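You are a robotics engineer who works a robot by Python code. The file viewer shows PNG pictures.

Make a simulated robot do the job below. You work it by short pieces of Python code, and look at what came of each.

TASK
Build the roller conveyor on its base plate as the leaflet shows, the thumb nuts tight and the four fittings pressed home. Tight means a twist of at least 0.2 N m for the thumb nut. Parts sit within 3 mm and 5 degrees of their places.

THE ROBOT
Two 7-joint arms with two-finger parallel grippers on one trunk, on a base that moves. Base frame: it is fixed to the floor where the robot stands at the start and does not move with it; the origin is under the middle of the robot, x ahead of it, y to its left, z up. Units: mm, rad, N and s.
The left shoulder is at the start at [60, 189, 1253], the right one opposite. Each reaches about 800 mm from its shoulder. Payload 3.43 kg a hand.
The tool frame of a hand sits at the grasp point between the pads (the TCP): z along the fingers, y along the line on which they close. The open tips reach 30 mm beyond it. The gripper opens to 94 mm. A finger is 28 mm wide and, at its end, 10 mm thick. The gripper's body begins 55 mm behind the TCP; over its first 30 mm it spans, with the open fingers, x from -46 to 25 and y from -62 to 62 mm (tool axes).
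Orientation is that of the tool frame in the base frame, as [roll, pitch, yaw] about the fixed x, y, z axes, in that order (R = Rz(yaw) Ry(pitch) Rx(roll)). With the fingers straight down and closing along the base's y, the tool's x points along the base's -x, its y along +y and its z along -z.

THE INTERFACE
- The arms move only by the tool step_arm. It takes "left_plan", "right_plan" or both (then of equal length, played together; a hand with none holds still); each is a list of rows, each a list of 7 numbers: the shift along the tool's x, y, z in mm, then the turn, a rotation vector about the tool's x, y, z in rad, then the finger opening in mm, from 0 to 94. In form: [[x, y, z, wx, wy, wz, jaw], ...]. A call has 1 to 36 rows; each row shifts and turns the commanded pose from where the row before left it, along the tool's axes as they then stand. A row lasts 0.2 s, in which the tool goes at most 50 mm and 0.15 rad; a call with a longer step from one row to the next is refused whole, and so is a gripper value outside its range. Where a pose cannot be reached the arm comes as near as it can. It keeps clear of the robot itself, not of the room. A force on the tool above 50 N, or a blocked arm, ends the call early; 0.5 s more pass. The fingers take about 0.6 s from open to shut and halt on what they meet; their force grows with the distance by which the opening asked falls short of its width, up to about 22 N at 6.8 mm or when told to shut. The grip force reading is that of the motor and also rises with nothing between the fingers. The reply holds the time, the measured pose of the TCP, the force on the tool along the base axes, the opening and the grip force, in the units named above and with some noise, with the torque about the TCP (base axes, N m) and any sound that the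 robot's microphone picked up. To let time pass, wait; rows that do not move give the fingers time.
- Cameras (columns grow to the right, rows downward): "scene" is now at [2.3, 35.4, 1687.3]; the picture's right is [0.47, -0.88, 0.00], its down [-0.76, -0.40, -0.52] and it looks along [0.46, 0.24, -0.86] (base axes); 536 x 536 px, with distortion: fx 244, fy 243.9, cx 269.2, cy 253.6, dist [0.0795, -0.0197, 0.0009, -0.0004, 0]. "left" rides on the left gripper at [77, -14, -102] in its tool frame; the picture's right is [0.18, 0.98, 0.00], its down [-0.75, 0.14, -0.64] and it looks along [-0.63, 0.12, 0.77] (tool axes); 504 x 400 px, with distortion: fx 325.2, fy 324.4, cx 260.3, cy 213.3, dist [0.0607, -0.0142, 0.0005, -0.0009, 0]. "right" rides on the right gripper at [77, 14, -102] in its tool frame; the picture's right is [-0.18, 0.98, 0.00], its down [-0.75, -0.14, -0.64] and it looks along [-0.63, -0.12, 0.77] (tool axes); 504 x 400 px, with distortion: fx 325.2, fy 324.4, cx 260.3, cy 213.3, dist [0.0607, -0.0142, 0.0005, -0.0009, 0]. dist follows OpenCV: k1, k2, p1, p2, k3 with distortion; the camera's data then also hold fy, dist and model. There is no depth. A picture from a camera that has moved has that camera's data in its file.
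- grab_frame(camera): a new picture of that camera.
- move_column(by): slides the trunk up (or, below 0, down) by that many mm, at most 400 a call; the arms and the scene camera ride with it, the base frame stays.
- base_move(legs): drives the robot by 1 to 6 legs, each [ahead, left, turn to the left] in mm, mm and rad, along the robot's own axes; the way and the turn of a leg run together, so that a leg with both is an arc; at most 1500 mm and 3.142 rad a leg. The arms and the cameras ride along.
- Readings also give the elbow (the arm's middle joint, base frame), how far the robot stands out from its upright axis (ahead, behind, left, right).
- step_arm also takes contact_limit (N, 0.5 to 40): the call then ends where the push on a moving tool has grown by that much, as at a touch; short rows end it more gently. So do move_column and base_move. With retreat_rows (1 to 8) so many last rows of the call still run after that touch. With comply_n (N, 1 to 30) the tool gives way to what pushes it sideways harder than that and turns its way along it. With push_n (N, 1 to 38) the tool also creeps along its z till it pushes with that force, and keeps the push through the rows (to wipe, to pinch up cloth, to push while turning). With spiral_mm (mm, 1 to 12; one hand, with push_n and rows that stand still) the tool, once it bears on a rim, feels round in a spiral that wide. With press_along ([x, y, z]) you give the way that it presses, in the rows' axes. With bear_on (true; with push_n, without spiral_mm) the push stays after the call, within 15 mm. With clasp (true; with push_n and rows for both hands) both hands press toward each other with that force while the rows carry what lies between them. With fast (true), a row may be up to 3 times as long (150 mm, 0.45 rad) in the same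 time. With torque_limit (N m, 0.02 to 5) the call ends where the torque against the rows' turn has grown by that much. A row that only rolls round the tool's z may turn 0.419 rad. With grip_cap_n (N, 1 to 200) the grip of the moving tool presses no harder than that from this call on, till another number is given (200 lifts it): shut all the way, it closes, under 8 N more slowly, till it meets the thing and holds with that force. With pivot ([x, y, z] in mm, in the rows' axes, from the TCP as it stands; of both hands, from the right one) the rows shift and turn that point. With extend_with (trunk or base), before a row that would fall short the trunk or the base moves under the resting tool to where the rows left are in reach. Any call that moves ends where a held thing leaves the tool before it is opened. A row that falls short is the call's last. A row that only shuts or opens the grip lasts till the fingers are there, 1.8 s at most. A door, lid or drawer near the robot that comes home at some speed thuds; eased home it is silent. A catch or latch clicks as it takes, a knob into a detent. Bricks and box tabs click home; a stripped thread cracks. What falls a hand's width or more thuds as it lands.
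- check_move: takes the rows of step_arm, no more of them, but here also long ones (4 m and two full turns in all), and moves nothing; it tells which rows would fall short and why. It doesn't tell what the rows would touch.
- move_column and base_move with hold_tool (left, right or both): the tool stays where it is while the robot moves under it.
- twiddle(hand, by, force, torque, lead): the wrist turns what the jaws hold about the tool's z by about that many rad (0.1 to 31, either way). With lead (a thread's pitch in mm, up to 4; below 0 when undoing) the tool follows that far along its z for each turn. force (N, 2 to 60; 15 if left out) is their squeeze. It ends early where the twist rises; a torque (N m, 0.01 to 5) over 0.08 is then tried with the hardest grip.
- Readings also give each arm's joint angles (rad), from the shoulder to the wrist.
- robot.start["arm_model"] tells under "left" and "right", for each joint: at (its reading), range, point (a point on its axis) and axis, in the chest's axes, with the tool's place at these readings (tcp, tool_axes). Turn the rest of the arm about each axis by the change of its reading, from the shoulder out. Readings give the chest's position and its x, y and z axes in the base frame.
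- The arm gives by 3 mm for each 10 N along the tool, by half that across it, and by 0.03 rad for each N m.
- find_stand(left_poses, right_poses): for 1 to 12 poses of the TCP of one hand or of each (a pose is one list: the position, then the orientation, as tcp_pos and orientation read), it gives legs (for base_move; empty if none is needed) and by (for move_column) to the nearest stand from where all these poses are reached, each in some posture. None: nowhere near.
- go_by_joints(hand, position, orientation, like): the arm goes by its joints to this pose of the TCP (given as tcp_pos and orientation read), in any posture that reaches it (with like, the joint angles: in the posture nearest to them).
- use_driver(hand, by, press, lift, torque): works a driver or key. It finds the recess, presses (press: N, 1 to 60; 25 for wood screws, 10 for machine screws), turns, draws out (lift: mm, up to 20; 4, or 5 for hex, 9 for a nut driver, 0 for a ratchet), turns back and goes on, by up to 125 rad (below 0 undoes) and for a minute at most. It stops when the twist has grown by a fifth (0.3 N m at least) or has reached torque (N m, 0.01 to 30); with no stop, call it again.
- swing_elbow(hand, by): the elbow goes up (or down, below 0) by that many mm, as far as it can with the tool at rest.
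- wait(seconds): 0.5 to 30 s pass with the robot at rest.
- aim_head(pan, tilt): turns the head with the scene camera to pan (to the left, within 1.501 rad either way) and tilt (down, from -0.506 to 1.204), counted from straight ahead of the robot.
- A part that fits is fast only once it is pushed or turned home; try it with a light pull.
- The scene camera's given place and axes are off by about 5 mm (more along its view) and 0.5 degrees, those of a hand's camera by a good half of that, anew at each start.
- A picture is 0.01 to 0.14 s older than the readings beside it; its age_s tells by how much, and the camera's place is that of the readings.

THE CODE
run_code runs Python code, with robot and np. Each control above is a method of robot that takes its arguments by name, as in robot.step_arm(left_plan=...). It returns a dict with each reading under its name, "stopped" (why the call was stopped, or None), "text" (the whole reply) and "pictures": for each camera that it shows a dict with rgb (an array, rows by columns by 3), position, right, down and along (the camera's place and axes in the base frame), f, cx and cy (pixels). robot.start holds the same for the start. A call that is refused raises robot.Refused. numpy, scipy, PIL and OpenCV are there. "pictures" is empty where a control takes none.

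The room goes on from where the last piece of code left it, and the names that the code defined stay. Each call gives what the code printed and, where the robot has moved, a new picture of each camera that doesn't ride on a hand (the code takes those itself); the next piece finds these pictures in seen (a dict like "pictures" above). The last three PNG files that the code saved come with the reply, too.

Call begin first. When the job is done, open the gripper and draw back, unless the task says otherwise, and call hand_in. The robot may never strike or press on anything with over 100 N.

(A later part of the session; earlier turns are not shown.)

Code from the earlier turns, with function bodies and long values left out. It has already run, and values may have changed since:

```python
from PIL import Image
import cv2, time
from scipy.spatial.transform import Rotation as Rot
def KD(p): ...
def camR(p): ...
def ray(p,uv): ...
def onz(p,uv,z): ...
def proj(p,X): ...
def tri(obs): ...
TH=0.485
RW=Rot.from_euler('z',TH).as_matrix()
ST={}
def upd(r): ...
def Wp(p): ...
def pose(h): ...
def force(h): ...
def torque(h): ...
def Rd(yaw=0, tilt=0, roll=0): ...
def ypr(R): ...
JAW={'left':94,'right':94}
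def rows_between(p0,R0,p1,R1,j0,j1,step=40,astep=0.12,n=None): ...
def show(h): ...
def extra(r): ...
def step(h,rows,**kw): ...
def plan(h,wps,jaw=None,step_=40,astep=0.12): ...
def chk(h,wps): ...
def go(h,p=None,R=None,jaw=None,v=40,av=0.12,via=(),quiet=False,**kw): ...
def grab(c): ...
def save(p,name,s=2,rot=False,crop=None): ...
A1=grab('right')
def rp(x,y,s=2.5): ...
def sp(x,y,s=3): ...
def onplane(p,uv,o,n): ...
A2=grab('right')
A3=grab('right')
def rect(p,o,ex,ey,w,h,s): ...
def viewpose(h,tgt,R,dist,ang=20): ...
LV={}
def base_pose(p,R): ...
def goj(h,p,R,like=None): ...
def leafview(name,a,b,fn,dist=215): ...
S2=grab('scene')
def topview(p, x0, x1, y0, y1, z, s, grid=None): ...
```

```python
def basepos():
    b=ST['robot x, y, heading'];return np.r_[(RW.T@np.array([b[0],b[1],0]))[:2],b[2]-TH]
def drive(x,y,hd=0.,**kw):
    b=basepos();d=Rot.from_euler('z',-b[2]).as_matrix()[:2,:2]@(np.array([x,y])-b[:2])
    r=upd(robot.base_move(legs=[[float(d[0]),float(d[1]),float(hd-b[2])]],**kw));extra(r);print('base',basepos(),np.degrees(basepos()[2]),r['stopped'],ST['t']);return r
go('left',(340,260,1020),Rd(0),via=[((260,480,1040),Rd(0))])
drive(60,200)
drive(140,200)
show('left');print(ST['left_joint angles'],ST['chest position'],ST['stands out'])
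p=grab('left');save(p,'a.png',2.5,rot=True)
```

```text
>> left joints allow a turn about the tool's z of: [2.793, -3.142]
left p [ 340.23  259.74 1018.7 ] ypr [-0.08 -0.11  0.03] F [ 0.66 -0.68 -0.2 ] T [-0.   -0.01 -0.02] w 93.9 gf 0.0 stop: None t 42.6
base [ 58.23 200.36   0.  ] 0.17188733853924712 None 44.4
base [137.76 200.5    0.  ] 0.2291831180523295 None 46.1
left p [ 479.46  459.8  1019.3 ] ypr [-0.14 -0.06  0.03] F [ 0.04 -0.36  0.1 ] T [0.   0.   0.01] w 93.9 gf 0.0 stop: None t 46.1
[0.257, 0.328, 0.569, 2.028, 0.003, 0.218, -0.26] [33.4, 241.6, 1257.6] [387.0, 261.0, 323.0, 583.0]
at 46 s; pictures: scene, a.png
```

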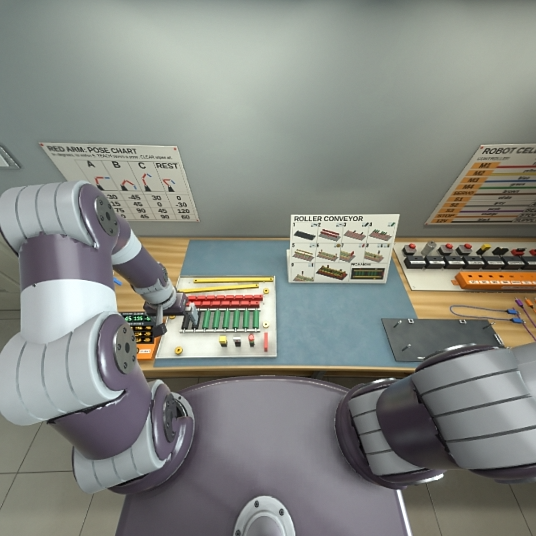

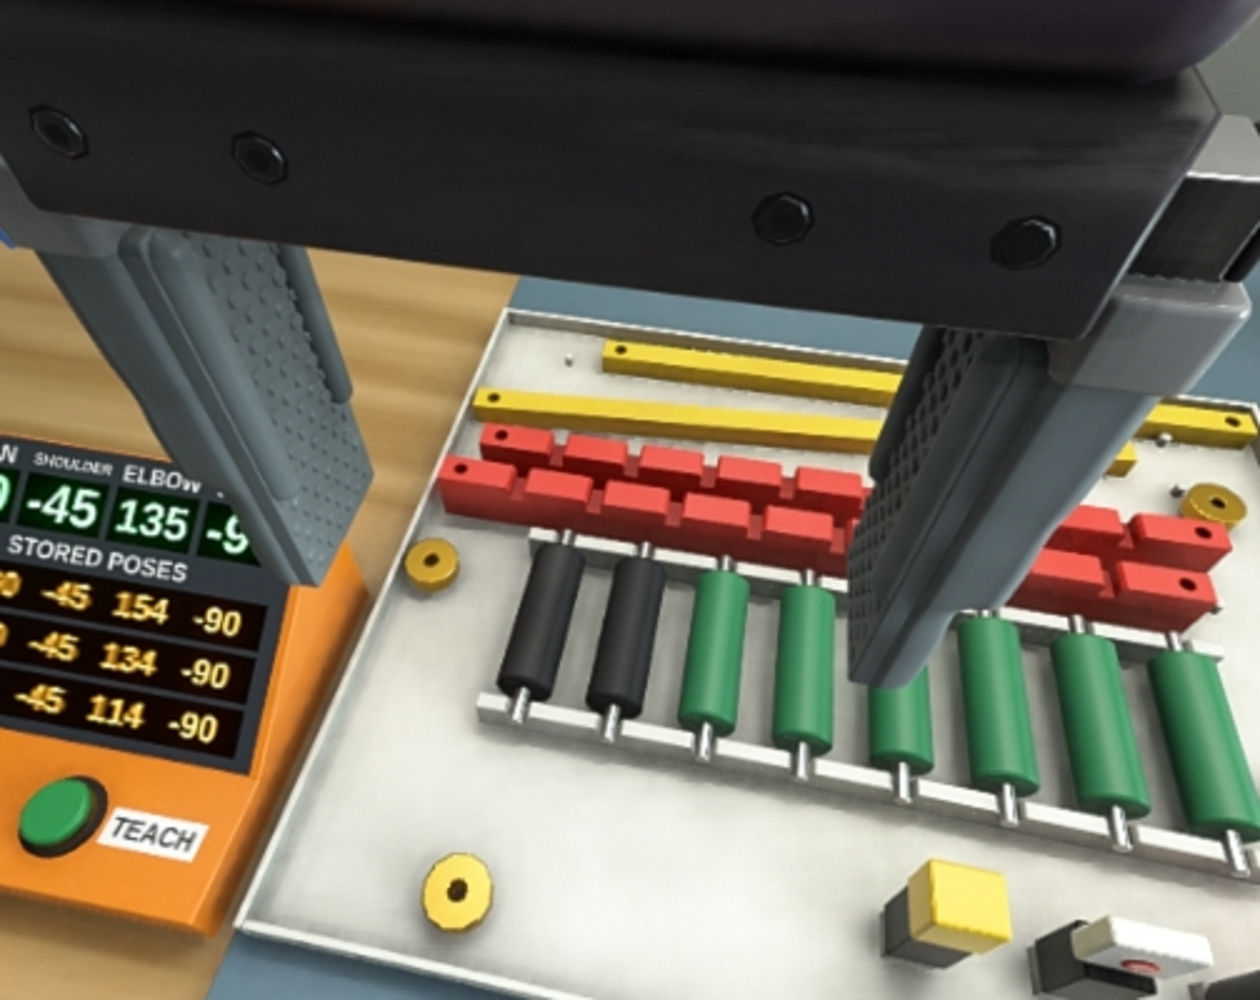

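```python
def settle(h,n=2):
    return step(h,[[0,0,0,0,0,0,JAW[h]]]*n)
def still(t=0.5): 
    r=upd(robot.wait(seconds=t));extra(r);return r
import io,contextlib
def quiet(f,*a,**k):
    with contextlib.redirect_stdout(io.StringIO()): return f(*a,**k)
def extra(r):
    keys=('t:','left_','right_','trunk travel','robot x','stands out','chest','head pan','left joints allow','right joints allow')
    e=[l for l in r['text'].split('\n') if l.strip() and not l.startswith(keys)]
    if e: print('  >>',' | '.join(e))
def snap(h):
    still();p=grab(h);p['tcp']=pose(h);p['base']=basepos();p['q']=ST[h+'_joint angles'];p['hand']=h;return p
CL=[]
for pos,yaw,tilt in [((480,460,1020),0,0),((560,540,940),0,0),((630,530,920),0,0),((630,530,920),-45,0),((610,520,920),-90,0),((620,520,930),45,0),((620,530,930),90,0),((600,500,980),90,-10),
                     ((620,270,930),90,0),((620,270,930),45,0),((640,250,920),0,0),((620,270,930),-45,0),((620,270,930),-90,0),((560,300,1000),-90,-10),((520,300,940),0,0),((560,400,1040),0,0)]:
    r=go('left',pos,Rd(yaw,tilt),quiet=True)
    CL.append(snap('left'));show('left')
def sheet(ps,name,cols=4,s=0.75):
    ims=[cv2.resize((p['rgb'][::-1,::-1] if isinstance(p,dict) else p),None,fx=s,fy=s,interpolation=cv2.INTER_AREA if s<1 else cv2.INTER_CUBIC) for p in ps]
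    while len(ims)%cols: ims.append(ims[0]*0)
    Image.fromarray(np.vstack([np.hstack(ims[i:i+cols]) for i in range(0,len(ims),cols)])).save(name)
sheet(CL,'a.png')
```

```text
left p [ 479.95  460.1  1019.9 ] ypr [-0.14 -0.06  0.03] F [ 0.88 -0.47  0.  ] T [-0.    0.01  0.  ] w 93.9 gf 0.0 stop: None t 47.0
left p [559.2  540.76 939.4 ] ypr [-0.14 -0.06  0.03] F [0.14 0.04 0.3 ] T [-0.01 -0.    0.02] w 93.9 gf 0.2 stop: None t 48.9
left p [629.95 529.59 919.3 ] ypr [ 0.49 -0.11  0.03] F [-0.27 -0.08 -0.3 ] T [ 0.03 -0.04  0.01] w 93.9 gf 0.1 stop: None t 50.2
left p [630.83 531.27 921.6 ] ypr [-45.24  -0.11   0.09] F [0.  0.  0.4] T [-0.04  0.   -0.04] w 93.9 gf 0.1 stop: None t 52.4
left p [609.29 519.34 918.7 ] ypr [-89.93   0.23   0.15] F [0.33 0.62 0.  ] T [0.01 0.   0.  ] w 93.9 gf 0.1 stop: None t 54.8
left p [619.6  520.68 931.6 ] ypr [44.95 -0.   -0.03] F [-0.13  0.41 -0.2 ] T [-0.02 -0.01  0.02] w 93.9 gf 0.1 stop: None t 59.6
left p [619.7  529.45 929.7 ] ypr [90.16 -0.29  0.03] F [ 0.45 -0.01 -0.2 ] T [-0.01  0.03 -0.01] w 93.9 gf 0.1 stop: None t 61.9
left p [601.44 499.51 979.5 ] ypr [90.27 -9.8  -0.15] F [ 0.24 -1.26 -1.  ] T [ 0.   -0.01 -0.01] w 93.9 gf 0.1 stop: None t 63.2
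left p [618.38 268.69 930.7 ] ypr [89.82 -0.    0.21] F [ 0.03 -0.81 -0.3 ] T [-0.01 -0.02  0.04] w 93.9 gf 0.2 stop: None t 65.4
left p [619.21 271.76 930.7 ] ypr [45.01 -0.11 -0.26] F [-0.04  0.36  0.2 ] T [ 0.01 -0.   -0.01] w 93.9 gf 0.1 stop: None t 67.7
left p [641.43 248.52 921.  ] ypr [-0.37  0.06  0.21] F [-0.33 -0.62  0.4 ] T [-0.01  0.02  0.03] w 93.9 gf 0.1 stop: None t 69.9
left p [618.5  269.99 929.1 ] ypr [-44.84  -0.06   0.26] F [-0.19 -0.58  0.3 ] T [-0.02  0.03  0.01] w 93.9 gf 0.0 stop: None t 72.1
left p [620.09 271.07 930.3 ] ypr [-89.93   0.4   -0.26] F [ 0.04 -0.36 -0.2 ] T [ 0.01  0.03 -0.01] w 93.9 gf 0.1 stop: None t 74.3
left p [560.03 299.1  998.9 ] ypr [-90.1   -9.97   0.03] F [0.01 0.45 0.6 ] T [ 0.   -0.01  0.  ] w 93.9 gf 0.1 stop: None t 75.9
left p [520.49 301.29 941.4 ] ypr [0.26 0.06 0.26] F [-0.55 -0.84  0.1 ] T [ 0.   -0.01 -0.01] w 93.9 gf 0.1 stop: None t 79.5
left p [ 559.34  400.75 1039.4 ] ypr [-0.31  0.23 -0.26] F [-0.26  0.59 -0.2 ] T [-0.03 -0.03 -0.03] w 93.9 gf 0.1 stop: None t 81.3
at 81 s; pictures: scene, a.png
```

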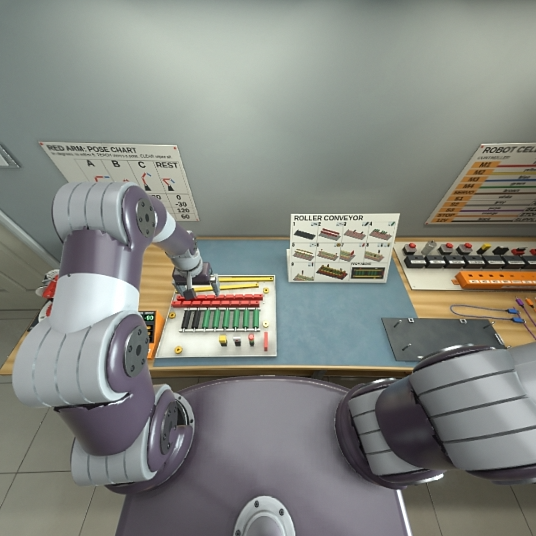

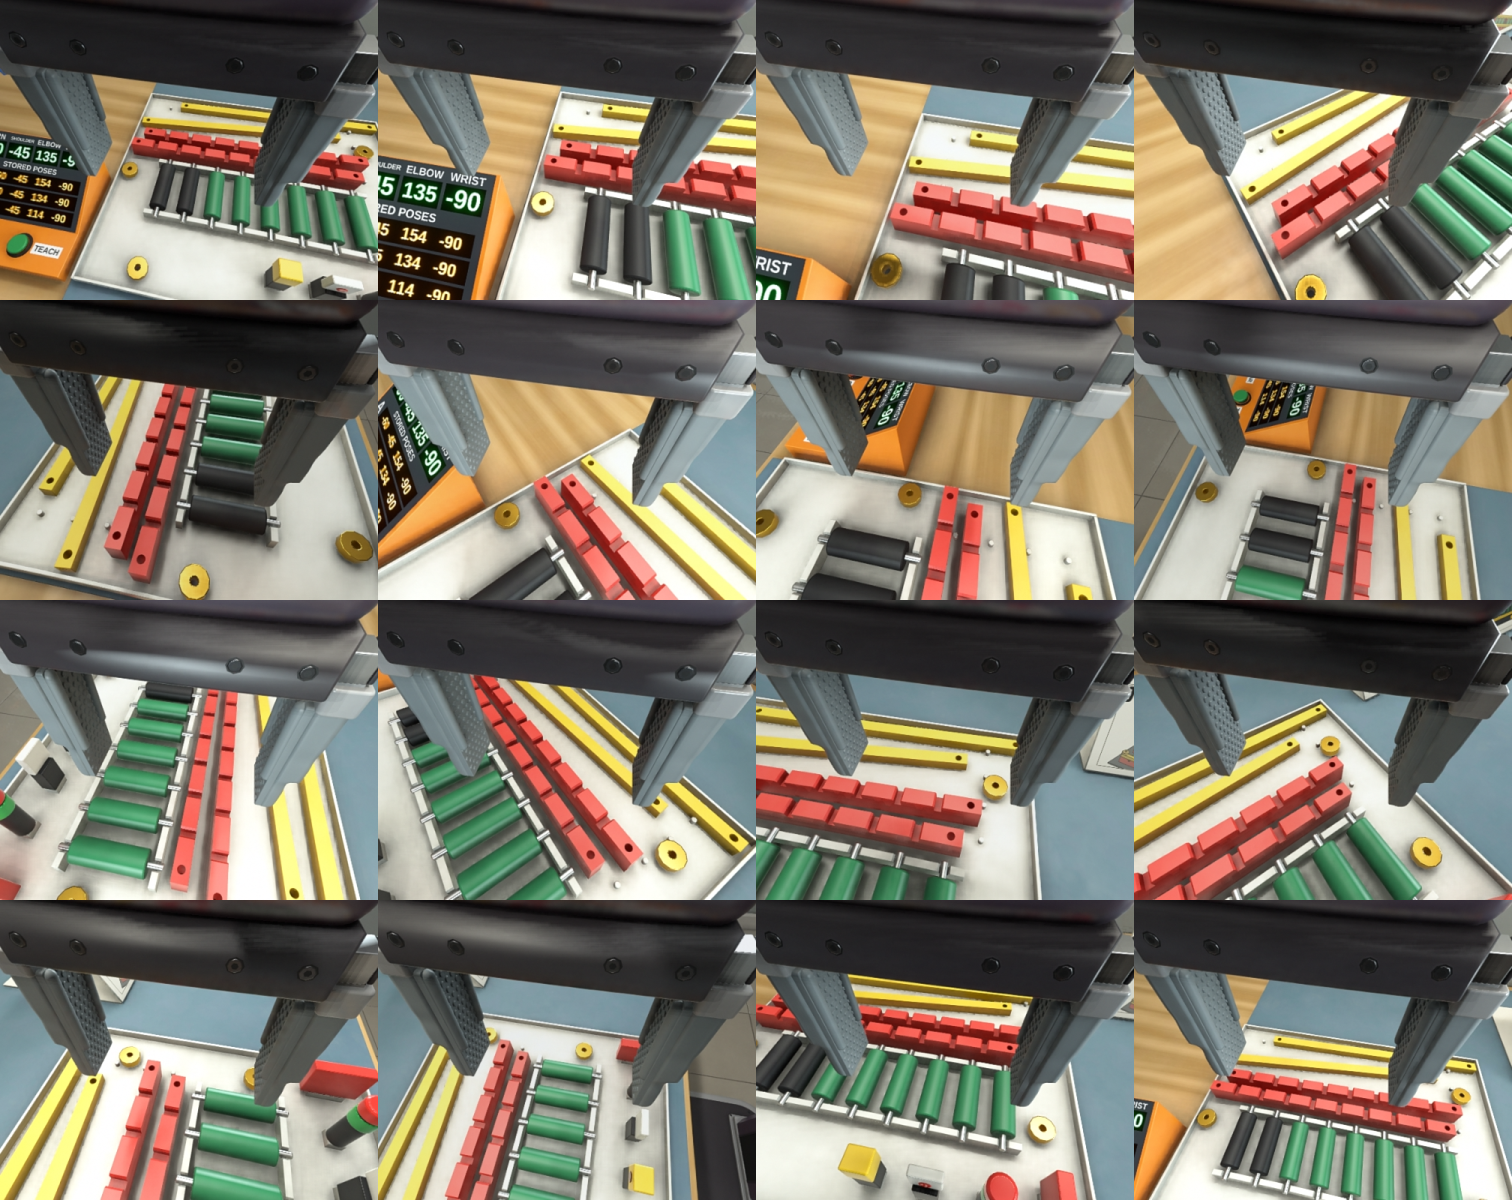

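```python
def shp(i,x,y,cols=4,s=0.75):
    x-= (i%cols)*504*s; y-=(i//cols)*400*s
    return rp(x,y,s)
init={'rAl':[(0,rp(461,468)),(2,shp(2,902,212)),(6,shp(6,950,496))],
'rBl':[(0,rp(501,435)),(2,shp(2,923,191)),(6,shp(6,974,513))],
'yAl':[(0,rp(493,398)),(2,shp(2,919,162)),(6,shp(6,1014,513))],
'yBl':[(0,rp(621,349)),(2,shp(2,979,136)),(4,shp(4,52,481))],
'rAr':[(0,rp(1187,583)),(9,shp(9,590,854)),(12,shp(12,177,1085))],
'rBr':[(0,rp(1202,532)),(9,shp(9,627,847)),(12,shp(12,152,1070))],
'yAr':[(10,shp(10,958,759)),(12,shp(12,93,1081))],
'yBr':[(0,rp(1234,421)),(9,shp(9,734,836))],
'n1':[(0,rp(457,890)),(4,shp(4,354,545))],
'n2':[(0,rp(431,561)),(4,shp(4,194,580))],
'n3':[(0,rp(1220,502)),(9,shp(9,672,853))],
'n4':[(11,shp(11,1427,852)),(14,shp(14,1042,1127))]}
PT={}
for k,o in init.items():
    X,res=tri([(CL[i],uv) for i,uv in o]);PT[k]=X;print(k,X,res)
```

```text
rAl [628.64 556.8  830.8 ] [array([-0.1, -0.6]), array([-4. , -2.6]), array([-2.5,  4.3])]
rBl [650.86 544.24 831.5 ] [array([ 0.5, -0.9]), array([-4.2, -1. ]), array([-1.9,  4. ])]
yAl [687.78 558.61 817.48] [array([-0.7, -0.8]), array([-2.6, -1.9]), array([-2.3,  5.1])]
yBl [737.56 501.84 817.73] [array([ 1.2, -0.4]), array([-3.1,  1.5]), array([-0.5, -1.5])]
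rAr [630.66 236.44 821.89] [array([-4.8, -1.3]), array([-4.2,  4.2]), array([-1.5, -5.8])]
rBr [659.05 224.01 822.1 ] [array([-4.3, -1.5]), array([-3.6,  4.6]), array([-1. , -4.8])]
yAr [714.45 241.06 816.53] [array([-1.1,  2.4]), array([-2.1, -1.8])]
yBr [751.73 179.94 803.23] [array([-0.6, -1.8]), array([-1.3,  3.2])]
n1 [466.33 507.44 804.8 ] [array([-4.4,  2.5]), array([-6.3, -6.2])]
n2 [592.17 559.29 810.94] [array([-2.8,  1.7]), array([-3.7, -6.6])]
n3 [693.76 201.16 803.41] [array([-1.1, -2. ]), array([-1.2,  3.8])]
n4 [552.41 199.84 800.42] [array([ 1.3, -2.6]), array([-2.5,  0.7])]
at 81 s; pictures: none, as the robot has not moved
```

```python
from scipy.optimize import least_squares
from scipy import ndimage as ndi
def nominal(h,ps):
    Rs=[];ts=[]
    for p in ps:
        t,R=p['tcp'];Rs.append(R.T@camR(p).T);ts.append(R.T@(p['position']-t))
    return Rot.from_matrix(np.array(Rs)).mean().as_matrix(),np.mean(ts,0),np.std(ts,0)
NOM={'left':nominal('left',CL)};print(NOM)
HE={'left':np.zeros(6),'right':np.zeros(6)}
def cal(p,he=None,dp=None):
    h=p['hand'];he=HE[h] if he is None else he
    t,R=p['tcp']
    if dp is not None: t=t+dp[:3];R=Rot.from_rotvec(dp[3:]).as_matrix()@R
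    Rc=R@Rot.from_rotvec(he[3:6]).as_matrix()@NOM[h][0]
    q=dict(p);q['position']=t+R@(NOM[h][1]+he[:3]);q['right'],q['down'],q['along']=Rc.T
    return q
def ba(views,obs,PT,h,verbose=True):
    names=sorted({k for k,i,uv in obs});ix={k:j for j,k in enumerate(names)}
    def f(x):
        cs=[cal(p,x[:6]) for p in views];P=x[6:].reshape(-1,3)
        return np.concatenate([proj(cs[i],P[ix[k]])-uv for k,i,uv in obs])
    x0=np.r_[HE[h],np.concatenate([PT[k] for k in names])]
    s=least_squares(f,x0,loss='soft_l1',f_scale=0.7,x_scale='jac')
    HE[h]=s.x[:6]
    for k in names: PT[k]=s.x[6:].reshape(-1,3)[ix[k]]
    res=s.fun.reshape(-1,2)
    print('he',s.x[:3],np.degrees(s.x[3:6]),'rms',np.sqrt((res**2).mean()),len(obs))
    return res
obs=[(k,i,uv) for k,o in init.items() for i,uv in o]
res=ba(CL,obs,PT,'left');print(res.T);print(PT)
```

```text
{'left': (array([[ 0.18, -0.75, -0.63],
       [ 0.98,  0.14,  0.12],
       [ 0.  , -0.64,  0.77]]), array([  77.29,  -15.09, -101.84]), array([0.83, 1.08, 0.6 ]))}
he [   0.76   -4.31 -188.08] [ 0.19  0.88 -0.46] rms 0.4746785142743174 30
[[ 0.48 -0.2   0.17  0.9   0.11  0.54 -0.61  0.34  0.06  0.25  0.05  0.16 -0.05 -0.13 -0.08  0.24 -0.03 -0.03 -0.14 -0.24  0.14  0.15 -1.28 -0.23 -0.66 -0.16
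   0.16  0.14  0.31 -0.73]
 [-0.37  0.33 -0.03 -0.32  1.65 -0.61  0.03  0.06 -0.04 -0.81  0.04  0.27 -0.3   0.19  0.01 -0.41  0.15  0.37  0.33 -0.23  1.47 -0.34  0.24 -0.36  0.31 -0.22
   0.83 -0.3  -0.51  0.22]]
{'rAl': array([ 629.81,  557.32, 1003.92]), 'rBl': array([ 653.72,  544.65, 1004.09]), 'yAl': array([693.09, 559.85, 987.96]), 'yBl': array([744.14, 499.38, 986.65]), 'rAr': array([ 628.67,  235.  , 1003.55]), 'rBr': array([ 658.01,  222.31, 1002.95]), 'yAr': array([722.49, 236.47, 981.88]), 'yBr': array([750.9 , 177.99, 988.09]), 'n1': array([458.62, 505.43, 984.88]), 'n2': array([587.55, 559.6 , 986.99]), 'n3': array([692.86, 198.42, 987.66]), 'n4': array([546.  , 199.26, 991.62])}
at 81 s; pictures: none, as the robot has not moved
```

```python
for p in CL:
    t,R=p['tcp'];d=R.T@(p['position']-t)
    print(ypr(R).round(0),d,(R@(d-np.array([77,-14,-102]))),np.degrees(Rot.from_matrix(R.T@camR(p).T@NOM['left'][0].T).as_rotvec()),p['age_s'])
for i in range(6):
    still();print(ST['left_tcp_pos'],ST['left_orientation'],robot.grab_frame(camera='left')['pictures']['left']['position'],ST['robot x, y, heading'])
```

```text
[-0. -0.  0.] [  77.1   -14.81 -102.53] [-0.1  -0.81  0.53] [-0.01 -0.08 -0.03] 0.046
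[-0. -0.  0.] [  76.7   -15.35 -100.83] [ 0.29 -1.35 -1.17] [ 0.03  0.06 -0.08] 0.036
[ 0. -0.  0.] [  75.98  -14.36 -102.96] [ 1.02 -0.35  0.95] [-0.04  0.04  0.11] 0.041
[-45.  -0.   0.] [  76.91  -15.25 -100.97] [-0.83 -0.94 -1.03] [ 0.11 -0.05 -0.13] 0.032
[-90.   0.   0.] [  77.34  -13.5  -102.15] [0.5  0.34 0.15] [-0.05 -0.05  0.12] 0.024
[45. -0. -0.] [  77.56  -15.67 -102.29] [ 0.79 -1.58  0.29] [ 0.   -0.02  0.02] 0.042
[90. -0.  0.] [  77.58  -16.33 -101.42] [ 2.33 -0.58 -0.58] [ 0.01  0.01 -0.03] 0.017
[ 90. -10.  -0.] [  79.34  -13.97 -102.15] [-0.01 -2.28  0.55] [-0.07 -0.12  0.08] 0.021
[90. -0.  0.] [  77.14  -16.17 -102.56] [ 2.17 -0.15  0.55] [ 0.02  0.06 -0.08] 0.046
[45. -0. -0.] [  79.2   -17.17 -101.66] [ 0.69 -3.8  -0.32] [0.01 0.08 0.14] 0.038
[-0.  0.  0.] [  77.13  -14.09 -101.63] [-0.13 -0.09 -0.37] [-0.03  0.02 -0.1 ] 0.045
[-45.  -0.   0.] [  76.8   -14.79 -102.39] [-0.42 -0.7   0.39] [-0.04 -0.01 -0.02] 0.02
[-90.   0.  -0.] [  76.74  -13.26 -101.78] [ 0.74 -0.26 -0.22] [0.06 0.14 0.18] 0.045
[-90. -10.   0.] [  76.83  -14.59 -101.13] [-0.59 -0.01 -0.88] [ 0.02  0.01 -0.12] 0.034
[0. 0. 0.] [  77.33  -16.4  -101.55] [-0.32 -2.4  -0.46] [0.09 0.   0.05] 0.031
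[-0.  0. -0.] [  76.99  -15.78 -101.44] [-0.   -1.78 -0.55] [-0.12 -0.1  -0.11] 0.02
[308.0, 615.2, 1039.4] [-3.137, 0.004, -2.662] [ 246.5  565.9 1140.6] [28.2, 241.5, 0.489]
[308.1, 615.1, 1039.4] [-3.137, 0.004, -2.662] [ 246.5  565.8 1140.6] [28.2, 241.5, 0.489]
[308.1, 615.1, 1039.4] [-3.137, 0.004, -2.662] [ 246.5  565.8 1140.6] [28.2, 241.5, 0.489]
[308.1, 615.1, 1039.4] [-3.137, 0.004, -2.662] [ 246.5  565.8 1140.6] [28.2, 241.5, 0.489]
[308.1, 615.1, 1039.4] [-3.137, 0.004, -2.662] [ 246.5  565.8 1140.6] [28.2, 241.5, 0.489]
[308.1, 615.1, 1039.4] [-3.137, 0.004, -2.662] [ 246.5  565.8 1140.6] [28.2, 241.5, 0.489]
at 84 s; pictures: scene
```

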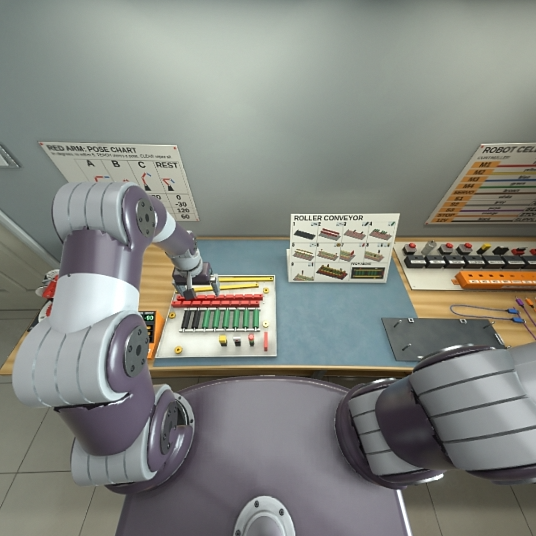

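```python
USECAM=True
def tcp_from_cam(p):
    h=p['hand'];R=camR(p).T@NOM[h][0].T
    return p['position']-R@NOM[h][1],R
def cal(p,he=None,dp=None):
    h=p['hand'];he=HE[h] if he is None else he
    if 'tcpc' not in p: p['tcpc']=tcp_from_cam(p)
    t,R=p['tcpc'] if USECAM else p['tcp']
    if dp is not None: t=t+dp[:3];R=Rot.from_rotvec(dp[3:]).as_matrix()@R
    Rc=R@Rot.from_rotvec(he[3:6]).as_matrix()@NOM[h][0]
    q=dict(p);q['position']=t+R@(NOM[h][1]+he[:3]);q['right'],q['down'],q['along']=Rc.T
    return q
def ba(views,obs,PT,h,verbose=True):
    names=sorted({k for k,i,uv in obs});ix={k:j for j,k in enumerate(names)}
    vi=np.array([i for k,i,uv in obs]);pi=np.array([ix[k] for k,i,uv in obs]);U=np.array([uv for k,i,uv in obs])
    def f(x):
        P=x[6:].reshape(-1,3);out=np.zeros_like(U)
        for i in set(vi): out[vi==i]=proj(cal(views[i],x[:6]),P[pi[vi==i]])
        return np.r_[(out-U).ravel(),x[:3]/3*0.4,x[3:6]/0.01*0.4]
    x0=np.r_[HE[h],np.concatenate([PT[k] for k in names])]
    s=least_squares(f,x0,loss='soft_l1',f_scale=0.5,x_scale='jac')
    HE[h]=s.x[:6]
    for k in names: PT[k]=s.x[6:].reshape(-1,3)[ix[k]]
    res=s.fun[:-6].reshape(-1,2)
    C=np.linalg.inv(s.jac.T@s.jac)*np.mean(res**2)
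    print('he',s.x[:3],np.degrees(s.x[3:6]),'sd',np.sqrt(np.diag(C))[:3],np.degrees(np.sqrt(np.diag(C))[3:6]),'rms',np.sqrt((res**2).mean()),'med',np.median(np.abs(res)),len(obs))
    return res
HE['left']=np.zeros(6)
for k,o in init.items(): PT[k]=tri([(CL[i],uv) for i,uv in o])[0]
res=ba(CL,obs,PT,'left');print(PT)
def patch(c,X,r,s=8):
    return rect(c,X+np.array([r,r,0.]),np.array([0,-1.,0]),np.array([-1.,0,0]),2*r,2*r,s)
def darkblob(c,X,r=6.,s=8,ch=0):
    uv=proj(c,X)
    if not(8<uv[0]<496 and 6<uv[1]<300): return None
    a=patch(c,X,r,s);g=a[...,ch].astype(float);n=g.shape[0]
    yy,xx=np.mgrid[:n,:n];rr=np.hypot(xx-r*s,yy-r*s)/s
    ring=(rr>4.3)&(rr<5.5);col=np.median(a[ring],0)
    if col[0]<90 or col[0]-col[2]<45: return None
    bg=np.median(g[ring]);lo=np.percentile(g[rr<3],15)
    if bg-lo<35: return None
    m=g<(bg+lo)/2;lab,_=ndi.label(m);l=lab[int(r*s),int(r*s)]
    if l==0: return None
    m=lab==l;A=m.sum()/s/s
    if not 12<A<55 or m[0].any() or m[-1].any() or m[:,0].any() or m[:,-1].any(): return None
    cy,cx=ndi.center_of_mass(m)
    return X+np.array([r-cy/s,r-cx/s,0]),2*np.sqrt(A/np.pi)
for it in range(2):
    obs2=[];dia={}
    for i,p in enumerate(CL):
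        c=cal(p)
        for k,X in PT.items():
            b=darkblob(c,X)
            if b: obs2.append((k,i,proj(c,b[0])));dia.setdefault(k,[]).append(b[1])
    res=ba(CL,obs2,PT,'left')
for k in PT: print(k,PT[k],len(dia.get(k,[])),np.median(dia.get(k,[0])))
hk=HE['left'].copy();USECAM=False;ba(CL,obs2,dict(PT),'left');USECAM=True;HE['left']=hk
```

```text
he [-0.48 -4.24 -1.3 ] [ 0.22  0.98 -0.05] sd [0.72 1.24 5.6 ] [0.23 0.23 0.23] rms 0.6870383610019893 med 0.2098889395451522 30
{'rAl': array([631.97, 556.83, 817.48]), 'rBl': array([655.75, 544.53, 816.71]), 'yAl': array([695.06, 559.01, 801.46]), 'yBl': array([742.21, 498.38, 804.54]), 'rAr': array([630.2 , 231.56, 814.03]), 'rBr': array([659.75, 218.41, 813.4 ]), 'yAr': array([717.91, 237.08, 802.66]), 'yBr': array([754.22, 172.5 , 797.51]), 'n1': array([460.21, 505.02, 798.63]), 'n2': array([589.42, 557.97, 801.05]), 'n3': array([695.35, 193.82, 797.46]), 'n4': array([547.  , 197.33, 802.14])}
he [ 2.39 -4.19 -8.56] [ 0.28  0.66 -0.18] sd [0.6  0.57 2.62] [0.12 0.14 0.12] rms 0.7430627950247323 med 0.3092465569596641 65
he [ 2.81 -4.37 -8.13] [ 0.25  0.59 -0.21] sd [0.65 0.54 2.86] [0.12 0.15 0.12] rms 0.7936712765787561 med 0.3742479270585619 72
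rAl [631.42 556.5  821.91] 9 6.485113238181222
rBl [656.36 543.02 821.84] 9 6.44665296994271
yAl [696.29 560.17 805.12] 7 6.755566588495816
yBl [747.14 498.03 805.95] 6 6.445410245369731
rAr [629.17 231.57 821.44] 9 6.395531281654176
rBr [660.27 216.58 818.6 ] 7 6.4141681291695924
yAr [720.7  236.65 805.37] 5 6.648705546478497
yBr [1297.32   82.15   72.77] 0 0.0
n1 [458.29 505.43 805.47] 3 6.844796298844597
n2 [588.31 559.76 804.24] 9 6.740826080884754
n3 [696.01 192.07 800.23] 6 6.634473862168271
n4 [546.32 199.57 812.85] 2 6.810854278560873
he [ 4.14 -4.54 -3.62] [ 0.15  0.36 -0.3 ] sd [0.54 0.48 2.8 ] [0.1  0.12 0.09] rms 0.7276949427271832 med 0.4149400260598526 72
at 84 s; pictures: none, as the robot has not moved
```

```python
PT['yBr']=np.array([750,178,805.])
for use in (True,False):
    USECAM=use;P2=dict(PT);res=ba(CL,obs2,P2,'left')
    for i in range(len(CL)):
        m=[j for j,o in enumerate(obs2) if o[1]==i]
        if m: print(i,len(m),res[m].mean(0),res[m].std(0))
USECAM=True;res=ba(CL,obs2,PT,'left')
ims=[]
for k,i,uv in obs2:
    a=patch(cal(CL[i]),PT[k],10,5).copy();cv2.drawMarker(a,(50,50),(0,255,255),cv2.MARKER_CROSS,10,1);cv2.putText(a,'%s %d'%(k,i),(0,10),0,0.4,(0,0,255),1);ims.append(a)
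sheet(ims,'a.png',12,1)
```

```text
he [ 2.81 -4.37 -8.13] [ 0.25  0.59 -0.21] sd [0.65 0.54 2.86] [0.12 0.15 0.12] rms 0.7936713042471031 med 0.37424836778184556 72
0 9 [-0.03 -0.74] [0.14 0.37]
1 4 [-0.47  1.19] [0.15 0.29]
2 5 [-0.47  0.41] [0.27 0.71]
3 5 [0.33 0.25] [0.18 0.06]
4 6 [-0.74 -0.67] [0.36 0.38]
5 4 [-0.16 -0.71] [0.06 0.18]
6 4 [0.48 0.33] [0.29 0.06]
7 5 [-0.46  0.05] [0.31 0.07]
8 2 [ 1.48 -1.07] [0.1  0.71]
9 3 [1.12 1.36] [0.83 1.14]
10 4 [-1.87 -1.14] [1.12 0.52]
11 5 [0.46 0.17] [0.36 0.11]
12 4 [0.52 0.36] [0.24 0.21]
13 3 [ 0.49 -0.13] [0.47 0.25]
14 2 [1.24 0.43] [0.17 0.32]
15 7 [0.06 0.22] [0.15 0.23]
he [ 4.14 -4.54 -3.62] [ 0.15  0.36 -0.3 ] sd [0.54 0.48 2.8 ] [0.1  0.12 0.09] rms 0.7276951231110258 med 0.4149339847558764 72
0 9 [-0.08 -0.39] [0.34 0.37]
1 4 [-0.69  0.01] [0.25 0.05]
2 5 [0.37 2.31] [0.44 1.1 ]
3 5 [-1.05 -0.48] [0.32 0.27]
4 6 [ 0.16 -0.03] [0.15 0.04]
5 4 [-0.34 -0.57] [0.08 0.11]
6 4 [-0.65  0.52] [0.07 0.19]
7 5 [0.84 0.31] [0.46 0.26]
8 2 [-0.18  0.21] [0.13 0.11]
9 3 [-0.07 -0.71] [0.01 0.07]
10 4 [ 1.12 -0.8 ] [0.14 0.03]
11 5 [0.5  0.54] [0.2  0.33]
12 4 [0.11 0.35] [0.26 0.2 ]
13 3 [-0.09 -0.28] [0.1  0.32]
14 2 [-0.81 -0.66] [0.13 0.02]
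15 7 [0.19 0.28] [0.2 0.2]
he [ 2.81 -4.37 -8.13] [ 0.25  0.59 -0.21] sd [0.65 0.54 2.86] [0.12 0.15 0.12] rms 0.7936713596339674 med 0.37424948767855426 72
at 84 s; pictures: a.png
```

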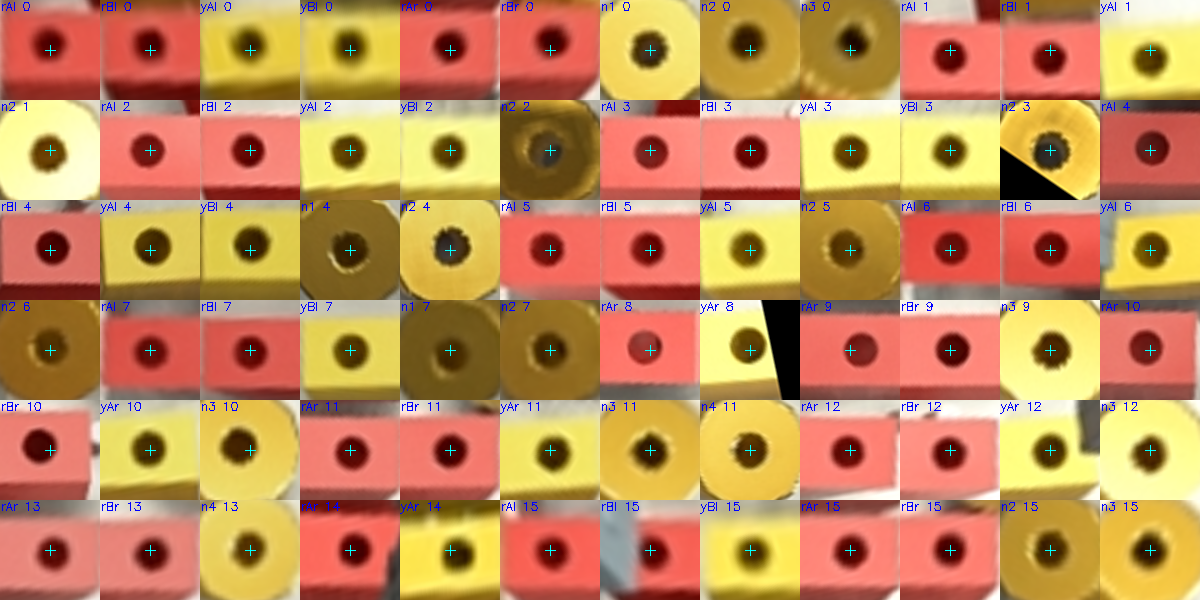

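```python
go('left',(630,520,915),Rd(0))
TS=[];cum=np.zeros(3);cums=[]
seq=[(0,0,0),(10,0,0),(-10,0,0),(0,10,0),(0,-10,0),(-10,0,0),(10,0,0),(0,-10,0),(0,10,0),(1,0,0),(1,0,0),(1,0,0),(-1,0,0),(-1,0,0),(-1,0,0),(0,0.5,0),(0,0.5,0),(0,-1,0)]
for d in seq:
    step('left',[list(d)+[0,0,0,94]]);cum=cum+d;cums.append(cum.copy());TS.append(snap('left'))
USECAM=False
ref=TS[0];out=[]
for p,cm in zip(TS,cums):
    q=dict(p);t0,R0=ref['tcp'];q['tcp']=(t0+R0@cm,R0);c=cal(q)
    e=[darkblob(c,PT[k]) for k in('rAl','rBl','yAl')]
    e=np.mean([b[0]-PT[k] for b,k in zip(e,('rAl','rBl','yAl')) if b],0)
    tc=tcp_from_cam(p)
    print(cm,'img err',-e[:2],'tcp-cmd',p['tcp'][0]-q['tcp'][0],'cam-cmd',tc[0]-q['tcp'][0],ypr(p['tcp'][1]),ypr(tc[1]))
```

```text
left p [629.97 520.19 913.5 ] ypr [-0.02 -0.34  0.03] F [-0.35  0.19  0.1 ] T [ 0.03  0.01 -0.04] w 93.9 gf 0.1 stop: None t 85.8
[0. 0. 0.] img err [0.52 0.13] tcp-cmd [0. 0. 0.] cam-cmd [-0.65 -0.61  1.17] [ 0.21 -0.23  0.15] [ 0.22 -0.21  0.01]
[10.  0.  0.] img err [1.5  0.17] tcp-cmd [ 0.73 -0.62 -0.04] cam-cmd [1.77 0.63 1.4 ] [ 0.21 -0.23  0.15] [ 0.23 -0.21  0.21]
[0. 0. 0.] img err [1.9  0.23] tcp-cmd [ 1.15 -0.83  0.2 ] cam-cmd [0.77 0.08 1.15] [ 0.21 -0.23  0.15] [ 0.29 -0.27  0.17]
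[ 0. 10.  0.] img err [1.48 0.67] tcp-cmd [0.25 0.06 0.87] cam-cmd [ 1.04 -0.9  -0.08] [ 0.21 -0.23  0.15] [ 0.21 -0.28  0.21]
[0. 0. 0.] img err [1.65 0.52] tcp-cmd [0.34 1.07 1.8 ] cam-cmd [ 1.38 -1.05  1.14] [ 0.21 -0.23  0.15] [ 0.24 -0.19  0.14]
[-10.   0.   0.] img err [ 1.44 -0.19] tcp-cmd [ 0.38 -2.    1.94] cam-cmd [ 0.69 -1.6   1.76] [ 0.21 -0.23  0.15] [ 0.24 -0.16  0.25]
[0. 0. 0.] img err [1.63 0.59] tcp-cmd [ 0.91 -1.27  0.3 ] cam-cmd [0.51 1.07 0.55] [ 0.21 -0.23  0.15] [ 0.19 -0.18  0.16]
[  0. -10.   0.] img err [ 1.57 -0.17] tcp-cmd [ 0.81 -0.84  1.83] cam-cmd [ 0.61 -0.59  0.83] [ 0.21 -0.23  0.15] [ 0.19 -0.22  0.15]
[0. 0. 0.] img err [1.4  0.73] tcp-cmd [-0.3  0.5  0.6] cam-cmd [1.83 0.3  0.52] [ 0.21 -0.23  0.15] [ 0.27 -0.2   0.13]
[1. 0. 0.] img err [1.58 0.35] tcp-cmd [ 0.59 -0.12  1.  ] cam-cmd [ 1.56 -1.26  0.33] [ 0.21 -0.23  0.15] [ 0.21 -0.2   0.19]
[2. 0. 0.] img err [1.67 1.  ] tcp-cmd [0.72 0.79 0.89] cam-cmd [1.15 0.48 1.85] [ 0.21 -0.23  0.15] [ 0.25 -0.18  0.14]
[3. 0. 0.] img err [1.88 0.45] tcp-cmd [ 0.2  -1.    2.09] cam-cmd [1.39 0.07 1.49] [ 0.21 -0.23  0.15] [ 0.16 -0.16  0.24]
[2. 0. 0.] img err [0.88 0.45] tcp-cmd [-0.8  -1.01  2.09] cam-cmd [0.4  0.06 1.5 ] [ 0.21 -0.23  0.15] [ 0.16 -0.16  0.24]
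[1. 0. 0.] img err [1.41 0.71] tcp-cmd [0.96 0.36 0.2 ] cam-cmd [ 0.97 -0.6   0.49] [ 0.21 -0.23  0.15] [ 0.15 -0.15  0.15]
[0. 0. 0.] img err [1.49 0.36] tcp-cmd [ 0.93 -0.6   1.8 ] cam-cmd [-0.04 -0.16  1.52] [ 0.21 -0.23  0.15] [ 0.16 -0.21  0.16]
[0.  0.5 0. ] img err [ 1.54 -0.14] tcp-cmd [ 0.93 -1.1   1.8 ] cam-cmd [-0.03 -0.66  1.52] [ 0.21 -0.23  0.15] [ 0.16 -0.21  0.16]
[0. 1. 0.] img err [1.32 0.13] tcp-cmd [1.33 0.22 0.8 ] cam-cmd [0.78 0.04 0.13] [ 0.21 -0.23  0.15] [ 0.23 -0.13  0.16]
[0. 0. 0.] img err [1.41 0.76] tcp-cmd [1.31 0.78 1.  ] cam-cmd [0.76 0.6  0.32] [ 0.21 -0.23  0.15] [ 0.24 -0.13  0.16]
at 104 s; pictures: scene
```

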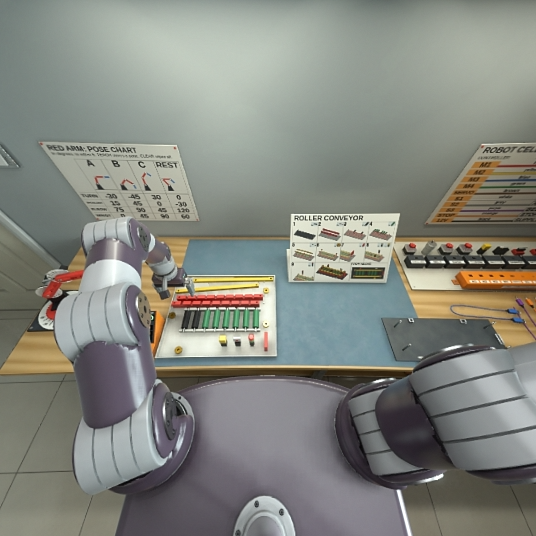

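```python
USECAM=True
R_,t_,s_=nominal('left',CL+TS);print(t_,s_)
NOM['left']=(NOM['left'][0],np.array([77.2,-14.4,-101.8]))
M=np.diag([1,-1,1.]);Rn=M@NOM['left'][0];Rn[:,0]*=-1
NOM['right']=(Rn,np.array([77.2,14.4,-101.8]));print(Rn, nominal('right',list(LV.values())+[A1,A2,A3]))
for p in CL+TS: p.pop('tcpc',None)
rawpose=lambda h:(RW.T@np.array(ST[h+'_tcp_pos'],float), RW.T@Rot.from_euler('xyz',ST[h+'_orientation']).as_matrix())
EST={}
def blendR(R0,R1,g): return Rot.from_rotvec(Rot.from_matrix(R1@R0.T).as_rotvec()*g).as_matrix()@R0
def campose(h,p=None):
    if p is None: p=Wp(robot.grab_frame(camera=h)['pictures'][h])
    p['hand']=h;return tcp_from_cam(p)
def meas(h,p=None):
    a=rawpose(h);b=campose(h,p)
    return (a[0]+b[0])/2,blendR(b[1],a[1],0.15)
def reset(h,p=None):
    t,R=meas(h,p);EST[h]=dict(p=t,R=R,n=1.)
def fuse(h,p=None):
    t,R=meas(h,p);e=EST[h]
    if np.linalg.norm(t-e['p'])>2.6 or Rot.from_matrix(R@e['R'].T).magnitude()>0.008:
        EST[h]=dict(p=t,R=R,n=1.);return False
    e['n']=min(e['n']+1,6);g=1/e['n'];e['p']=e['p']+(t-e['p'])*g;e['R']=blendR(e['R'],R,max(g,0.4));return True
def pose(h): return EST[h]['p'].copy(),EST[h]['R'].copy()
def step(h,rows,**kw):
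    r=upd(robot.step_arm(**{h+'_plan':[[float(x) for x in w] for w in rows]},**kw));extra(r);JAW[h]=rows[-1][6]
    e=EST[h]
    if r['stopped'] or any(k in kw for k in('push_n','comply_n','pivot','spiral_mm')): reset(h)
    else:
        L=0
        for w in rows:
            e['p']=e['p']+e['R']@np.array(w[:3],float);e['R']=e['R']@Rot.from_rotvec(w[3:6]).as_matrix();L+=np.linalg.norm(w[:3])+300*np.linalg.norm(w[3:6])
        e['n']=1/(1/e['n']+(L/300)**2*0.5)
        if L>1.5:
            if not fuse(h): print('   (pose re-synced)')
    return r
def snap(h,wait=True):
    if wait: still()
    p=Wp(robot.grab_frame(camera=h)['pictures'][h]);p['hand']=h;p['raw']=rawpose(h);m=meas(h,p);e=pose(h)
    g=1. if np.linalg.norm(m[0]-e[0])>2 else 0.25
    p['tcp']=p['tcpc']=(e[0]+(m[0]-e[0])*g,blendR(e[1],m[1],0.7));p['base']=basepos();p['q']=ST[h+'_joint angles'];p['w']=ST[h+'_gripper_width']
    return p
def goj(h,p,R,like=None):
    a,b=base_pose(p,R);kw={} if like is None else dict(like=like)
    r=upd(robot.go_by_joints(hand=h,position=a,orientation=b,**kw));extra(r);reset(h);show(h);print(ST[h+'_joint angles']);return r
def drive(x,y,hd=0.,**kw):
    b=basepos();d=Rot.from_euler('z',-b[2]).as_matrix()[:2,:2]@(np.array([x,y])-b[:2])
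    r=upd(robot.base_move(legs=[[float(d[0]),float(d[1]),float(hd-b[2])]],**kw));extra(r);still();reset('left');reset('right')
    print('base',basepos()[:2],round(np.degrees(basepos()[2]),2),r['stopped'],ST['t']);return r
reset('left');reset('right')
for p in CL:
    a=p['tcp'];b=tcp_from_cam(p);p['tcpc']=((a[0]+b[0])/2,blendR(b[1],a[1],0.15))
for pos,yaw,tilt,roll in [((620,520,900),0,0,0),((580,510,910),0,20,0),((660,510,910),0,-20,0),((630,480,920),0,0,25),((630,540,920),0,0,-20),((640,470,910),90,20,0),((640,540,910),90,-20,0),((640,530,910),-90,-15,0),((640,520,900),-90,0,0),
   ((640,260,900),-90,0,0),((640,300,910),-90,20,0),((650,220,900),0,0,0),((610,220,910),0,20,0),((680,220,910),0,-15,0),((650,250,900),90,0,0),((650,290,910),90,-15,0)]:
    R=Rd(yaw,tilt,roll);c=chk('left',[(pos,R)])
    if not c.startswith('every'): print(pos,c[:120]);continue
    r=go('left',pos,R,quiet=True)
    CL.append(snap('left'));show('left')
sheet(CL[16:],'a.png')
```

```text
[  77.2   -15.07 -101.77] [0.86 1.04 0.69]
[[-0.18 -0.75 -0.63]
 [ 0.98 -0.14 -0.12]
 [-0.   -0.64  0.77]] (array([[-0.18, -0.75, -0.63],
       [ 0.98, -0.14, -0.12],
       [ 0.  , -0.64,  0.77]]), array([  76.66,   14.23, -101.23]), array([0.58, 0.5 , 0.78]))
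left p [619.7  519.43 900.75] ypr [ 0.09 -0.13  0.09] F [ 0.28  0.75 -0.2 ] T [-0.05  0.01 -0.01] w 93.9 gf 0.0 stop: None t 105.3
   (pose re-synced)
left p [580.45 509.16 910.54] ypr [-0.27 20.36  0.24] F [-0.03  0.58  0.8 ] T [0.03 0.02 0.02] w 93.9 gf 0.1 stop: None t 106.9
(660, 510, 910) left hand would fall short: row 1 (row 1: joint 6 at its end (1 is at the shoulder); short by 10.0 mm and 0.087 rad; no 
   (pose re-synced)
left p [629.98 479.82 918.99] ypr [-0.03 -0.43 24.62] F [ 0.62 -0.33 -0.6 ] T [ 0.01 -0.02  0.01] w 93.9 gf 0.0 stop: None t 109.0
(630, 540, 920) left hand would fall short: row 1 (row 1: joint 7 at its end (1 is at the shoulder); short by 37.0 mm and 0.471 rad; ano
left p [639.63 469.99 909.97] ypr [90.13 20.1  -0.17] F [ 0.   0.  -0.7] T [0.03 0.03 0.02] w 93.9 gf 0.0 stop: None t 112.6
(640, 540, 910) left hand would fall short: row 1 (row 1: joint 5 at its end (1 is at the shoulder); short by 46.0 mm and 0.454 rad; ano
   (pose re-synced)
left p [639.79 530.89 909.9 ] ypr [-89.53 -15.09   0.35] F [ 0.22 -0.23  0.2 ] T [0.   0.01 0.02] w 93.9 gf 0.0 stop: None t 118.9
(640, 520, 900) left hand would fall short: row 1 (row 1: joint 5 at its end (1 is at the shoulder); short by 7.0 mm and 0.122 rad; anot
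(640, 260, 900) left hand would fall short: row 1 (row 1: joint 5 at its end (1 is at the shoulder); short by 109.0 mm and 0.105 rad; an
(640, 300, 910) left hand would fall short: row 1 (row 1: joint 5 at its end (1 is at the shoulder); short by 172.0 mm and 0.454 rad; an
(650, 220, 900) left hand would fall short: row 1 (row 1: joint 5 at its end (1 is at the shoulder); short by 166.0 mm and 0.838 rad; an
(610, 220, 910) left hand would fall short: row 1 (row 1: joint 5, 7 at its end (1 is at the shoulder); short by 111.0 mm and 0.593 rad;
(680, 220, 910) left hand would fall short: row 1 (row 1: joint 3, 5 at its end (1 is at the shoulder); short by 172.0 mm and 0.855 rad;
(650, 250, 900) left hand would fall short: row 1 (row 1: joint 5, 7 at its end (1 is at the shoulder); short by 174.0 mm and 1.937 rad;
(650, 290, 910) left hand would fall short: row 1 (row 1: joint 3, 5 at its end (1 is at the shoulder); short by 169.0 mm and 2.199 rad;
at 119 s; pictures: scene, a.png
```

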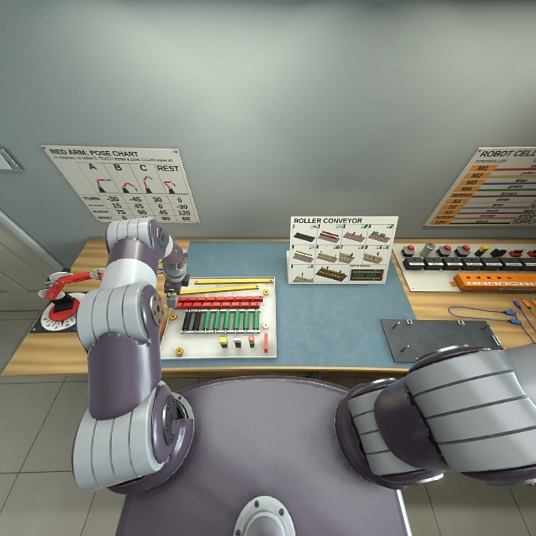

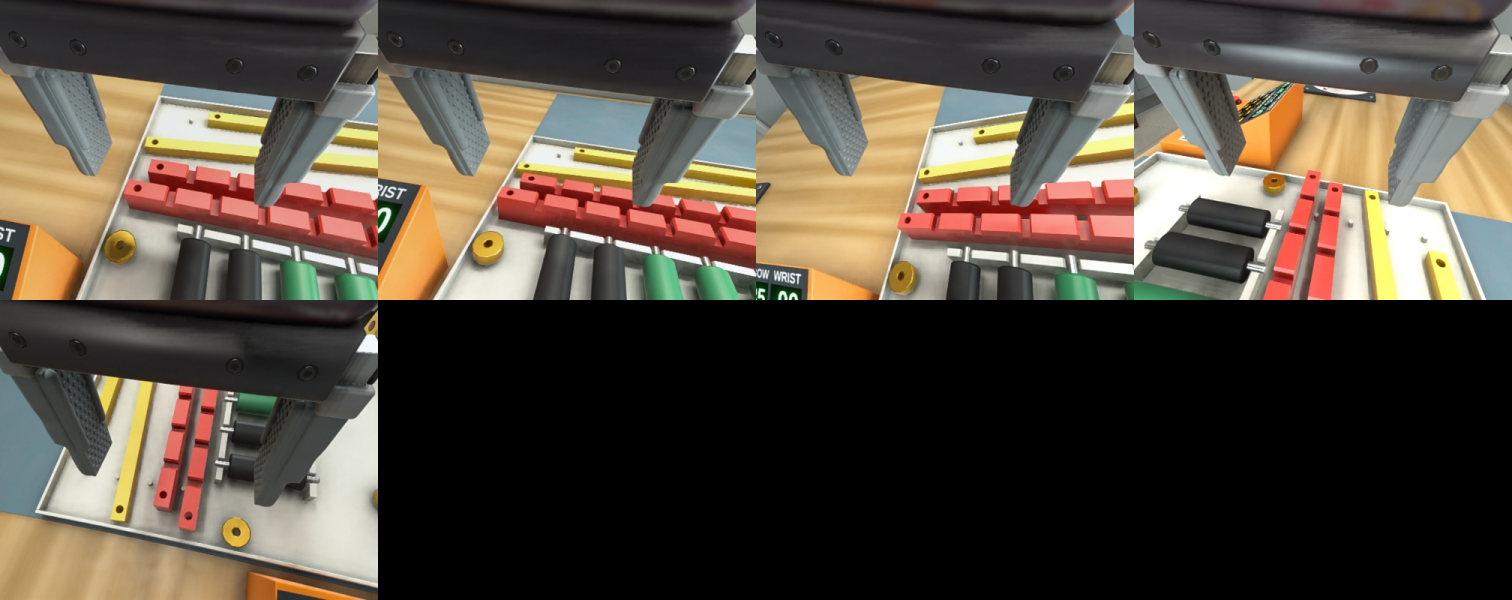

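```python
print(ST['left_joint angles'])
go('left',(620,500,1000),None)
goj('left',(600,420,1010),Rd(0),like=[0,0.6,0.8,1.2,0,0.5,0])
def ba2(views,obs,PT,h,sp_=0.45,sr=0.0008,su=0.25,fix=None):
    names=sorted({k for k,i,uv in obs});ix={k:j for j,k in enumerate(names)}
    vi=np.array([i for k,i,uv in obs]);pi=np.array([ix[k] for k,i,uv in obs]);U=np.array([uv for k,i,uv in obs])
    vs=sorted(set(vi));n=len(names)*3
    def f(x):
        P=x[6:6+n].reshape(-1,3);D=x[6+n:].reshape(-1,6);out=np.zeros_like(U)
        for j,i in enumerate(vs): out[vi==i]=proj(cal(views[i],x[:6],D[j]),P[pi[vi==i]])
        e=(out-U).ravel()/su; e=np.sign(e)*np.sqrt(2*(np.sqrt(1+(e/1.5)**2)-1))*1.5
        ex=[] if fix is None else fix(x[:6],{k:P[ix[k]] for k in names})
        return np.r_[e,x[:3]/3,x[3:6]/0.007,(D[:,:3]/sp_).ravel(),(D[:,3:]/sr).ravel(),ex]
    x0=np.r_[HE[h],np.concatenate([PT[k] for k in names]),np.zeros(6*len(vs))]
    s=least_squares(f,x0,x_scale='jac',max_nfev=30)
    HE[h]=s.x[:6]
    for k in names: PT[k]=s.x[6:6+n].reshape(-1,3)[ix[k]]
    res=s.fun[:2*len(obs)].reshape(-1,2)*su;D=s.x[6+n:].reshape(-1,6)
    sd=np.sqrt(np.diag(np.linalg.inv(s.jac.T@s.jac)))
    print('he',s.x[:3],np.degrees(s.x[3:6]),'sd',sd[:3],np.degrees(sd[3:6]),'rms',np.sqrt((res**2).mean()).round(3),len(obs),'view sd',D[:,:3].std(0),np.degrees(D[:,3:].std(0)))
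    return res,dict(zip(vs,D))
DV={}
for it in range(3):
    obs2=[]
    for i,p in enumerate(CL):
        c=cal(p,dp=DV.get(i))
        for k,X in PT.items():
            if k[0]=='n': continue
            b=darkblob(c,X)
            if b: obs2.append((k,i,proj(c,b[0])))
    res,DV=ba2(CL,obs2,PT,'left')
for k in PT: print(k,PT[k])
for a in('rA','rB','yA','yB'): print(np.linalg.norm(PT[a+'l']-PT[a+'r']))
```

```text
[0.206, 1.075, 0.321, 1.307, 2.525, -0.456, 1.929]
left p [ 619.95  499.81 1000.46] ypr [-89.67 -14.96   0.31] F [ 0.31 -0.27 -0.5 ] T [-0.    0.04  0.05] w 93.9 gf 0.1 stop: None t 119.9
left p [ 599.17  419.45 1009.36] ypr [ 0.03 -0.22  0.11] F [-0.58  0.19 -0.7 ] T [ 0.01 -0.    0.05] w 93.9 gf 0.2 stop: None t 122.9
[0.084, 0.469, 0.656, 1.463, -0.002, 0.555, -0.08]
he [ 3.67 -4.06  0.03] [ 0.33  0.38 -0.22] sd [0.42 0.34 1.18] [0.06 0.09 0.08] rms 0.07 62 view sd [0.33 0.34 0.21] [0.01 0.01 0.01]
he [ 3.84 -4.03  0.85] [ 0.33  0.33 -0.21] sd [0.37 0.34 0.85] [0.06 0.08 0.08] rms 0.063 72 view sd [0.32 0.31 0.21] [0.01 0.01 0.01]
he [ 3.84 -4.03  0.87] [ 0.33  0.33 -0.21] sd [0.37 0.34 0.85] [0.06 0.08 0.08] rms 0.063 72 view sd [0.32 0.31 0.21] [0.01 0.01 0.01]
rAl [630.95 556.63 813.87]
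rBl [655.83 543.14 813.79]
yAl [695.45 560.17 797.5 ]
yBl [747.08 498.2  797.54]
rAr [628.89 232.04 813.41]
rBr [658.94 218.48 813.24]
yAr [720.42 236.54 797.03]
yBr [750. 178. 805.]
n1 [458.29 505.43 805.47]
n2 [588.31 559.76 804.24]
n3 [696.01 192.07 800.23]
n4 [546.32 199.57 812.85]
324.58941926323394
324.6688661099479
324.59087428399266
320.30103015958963
at 123 s; pictures: scene
```

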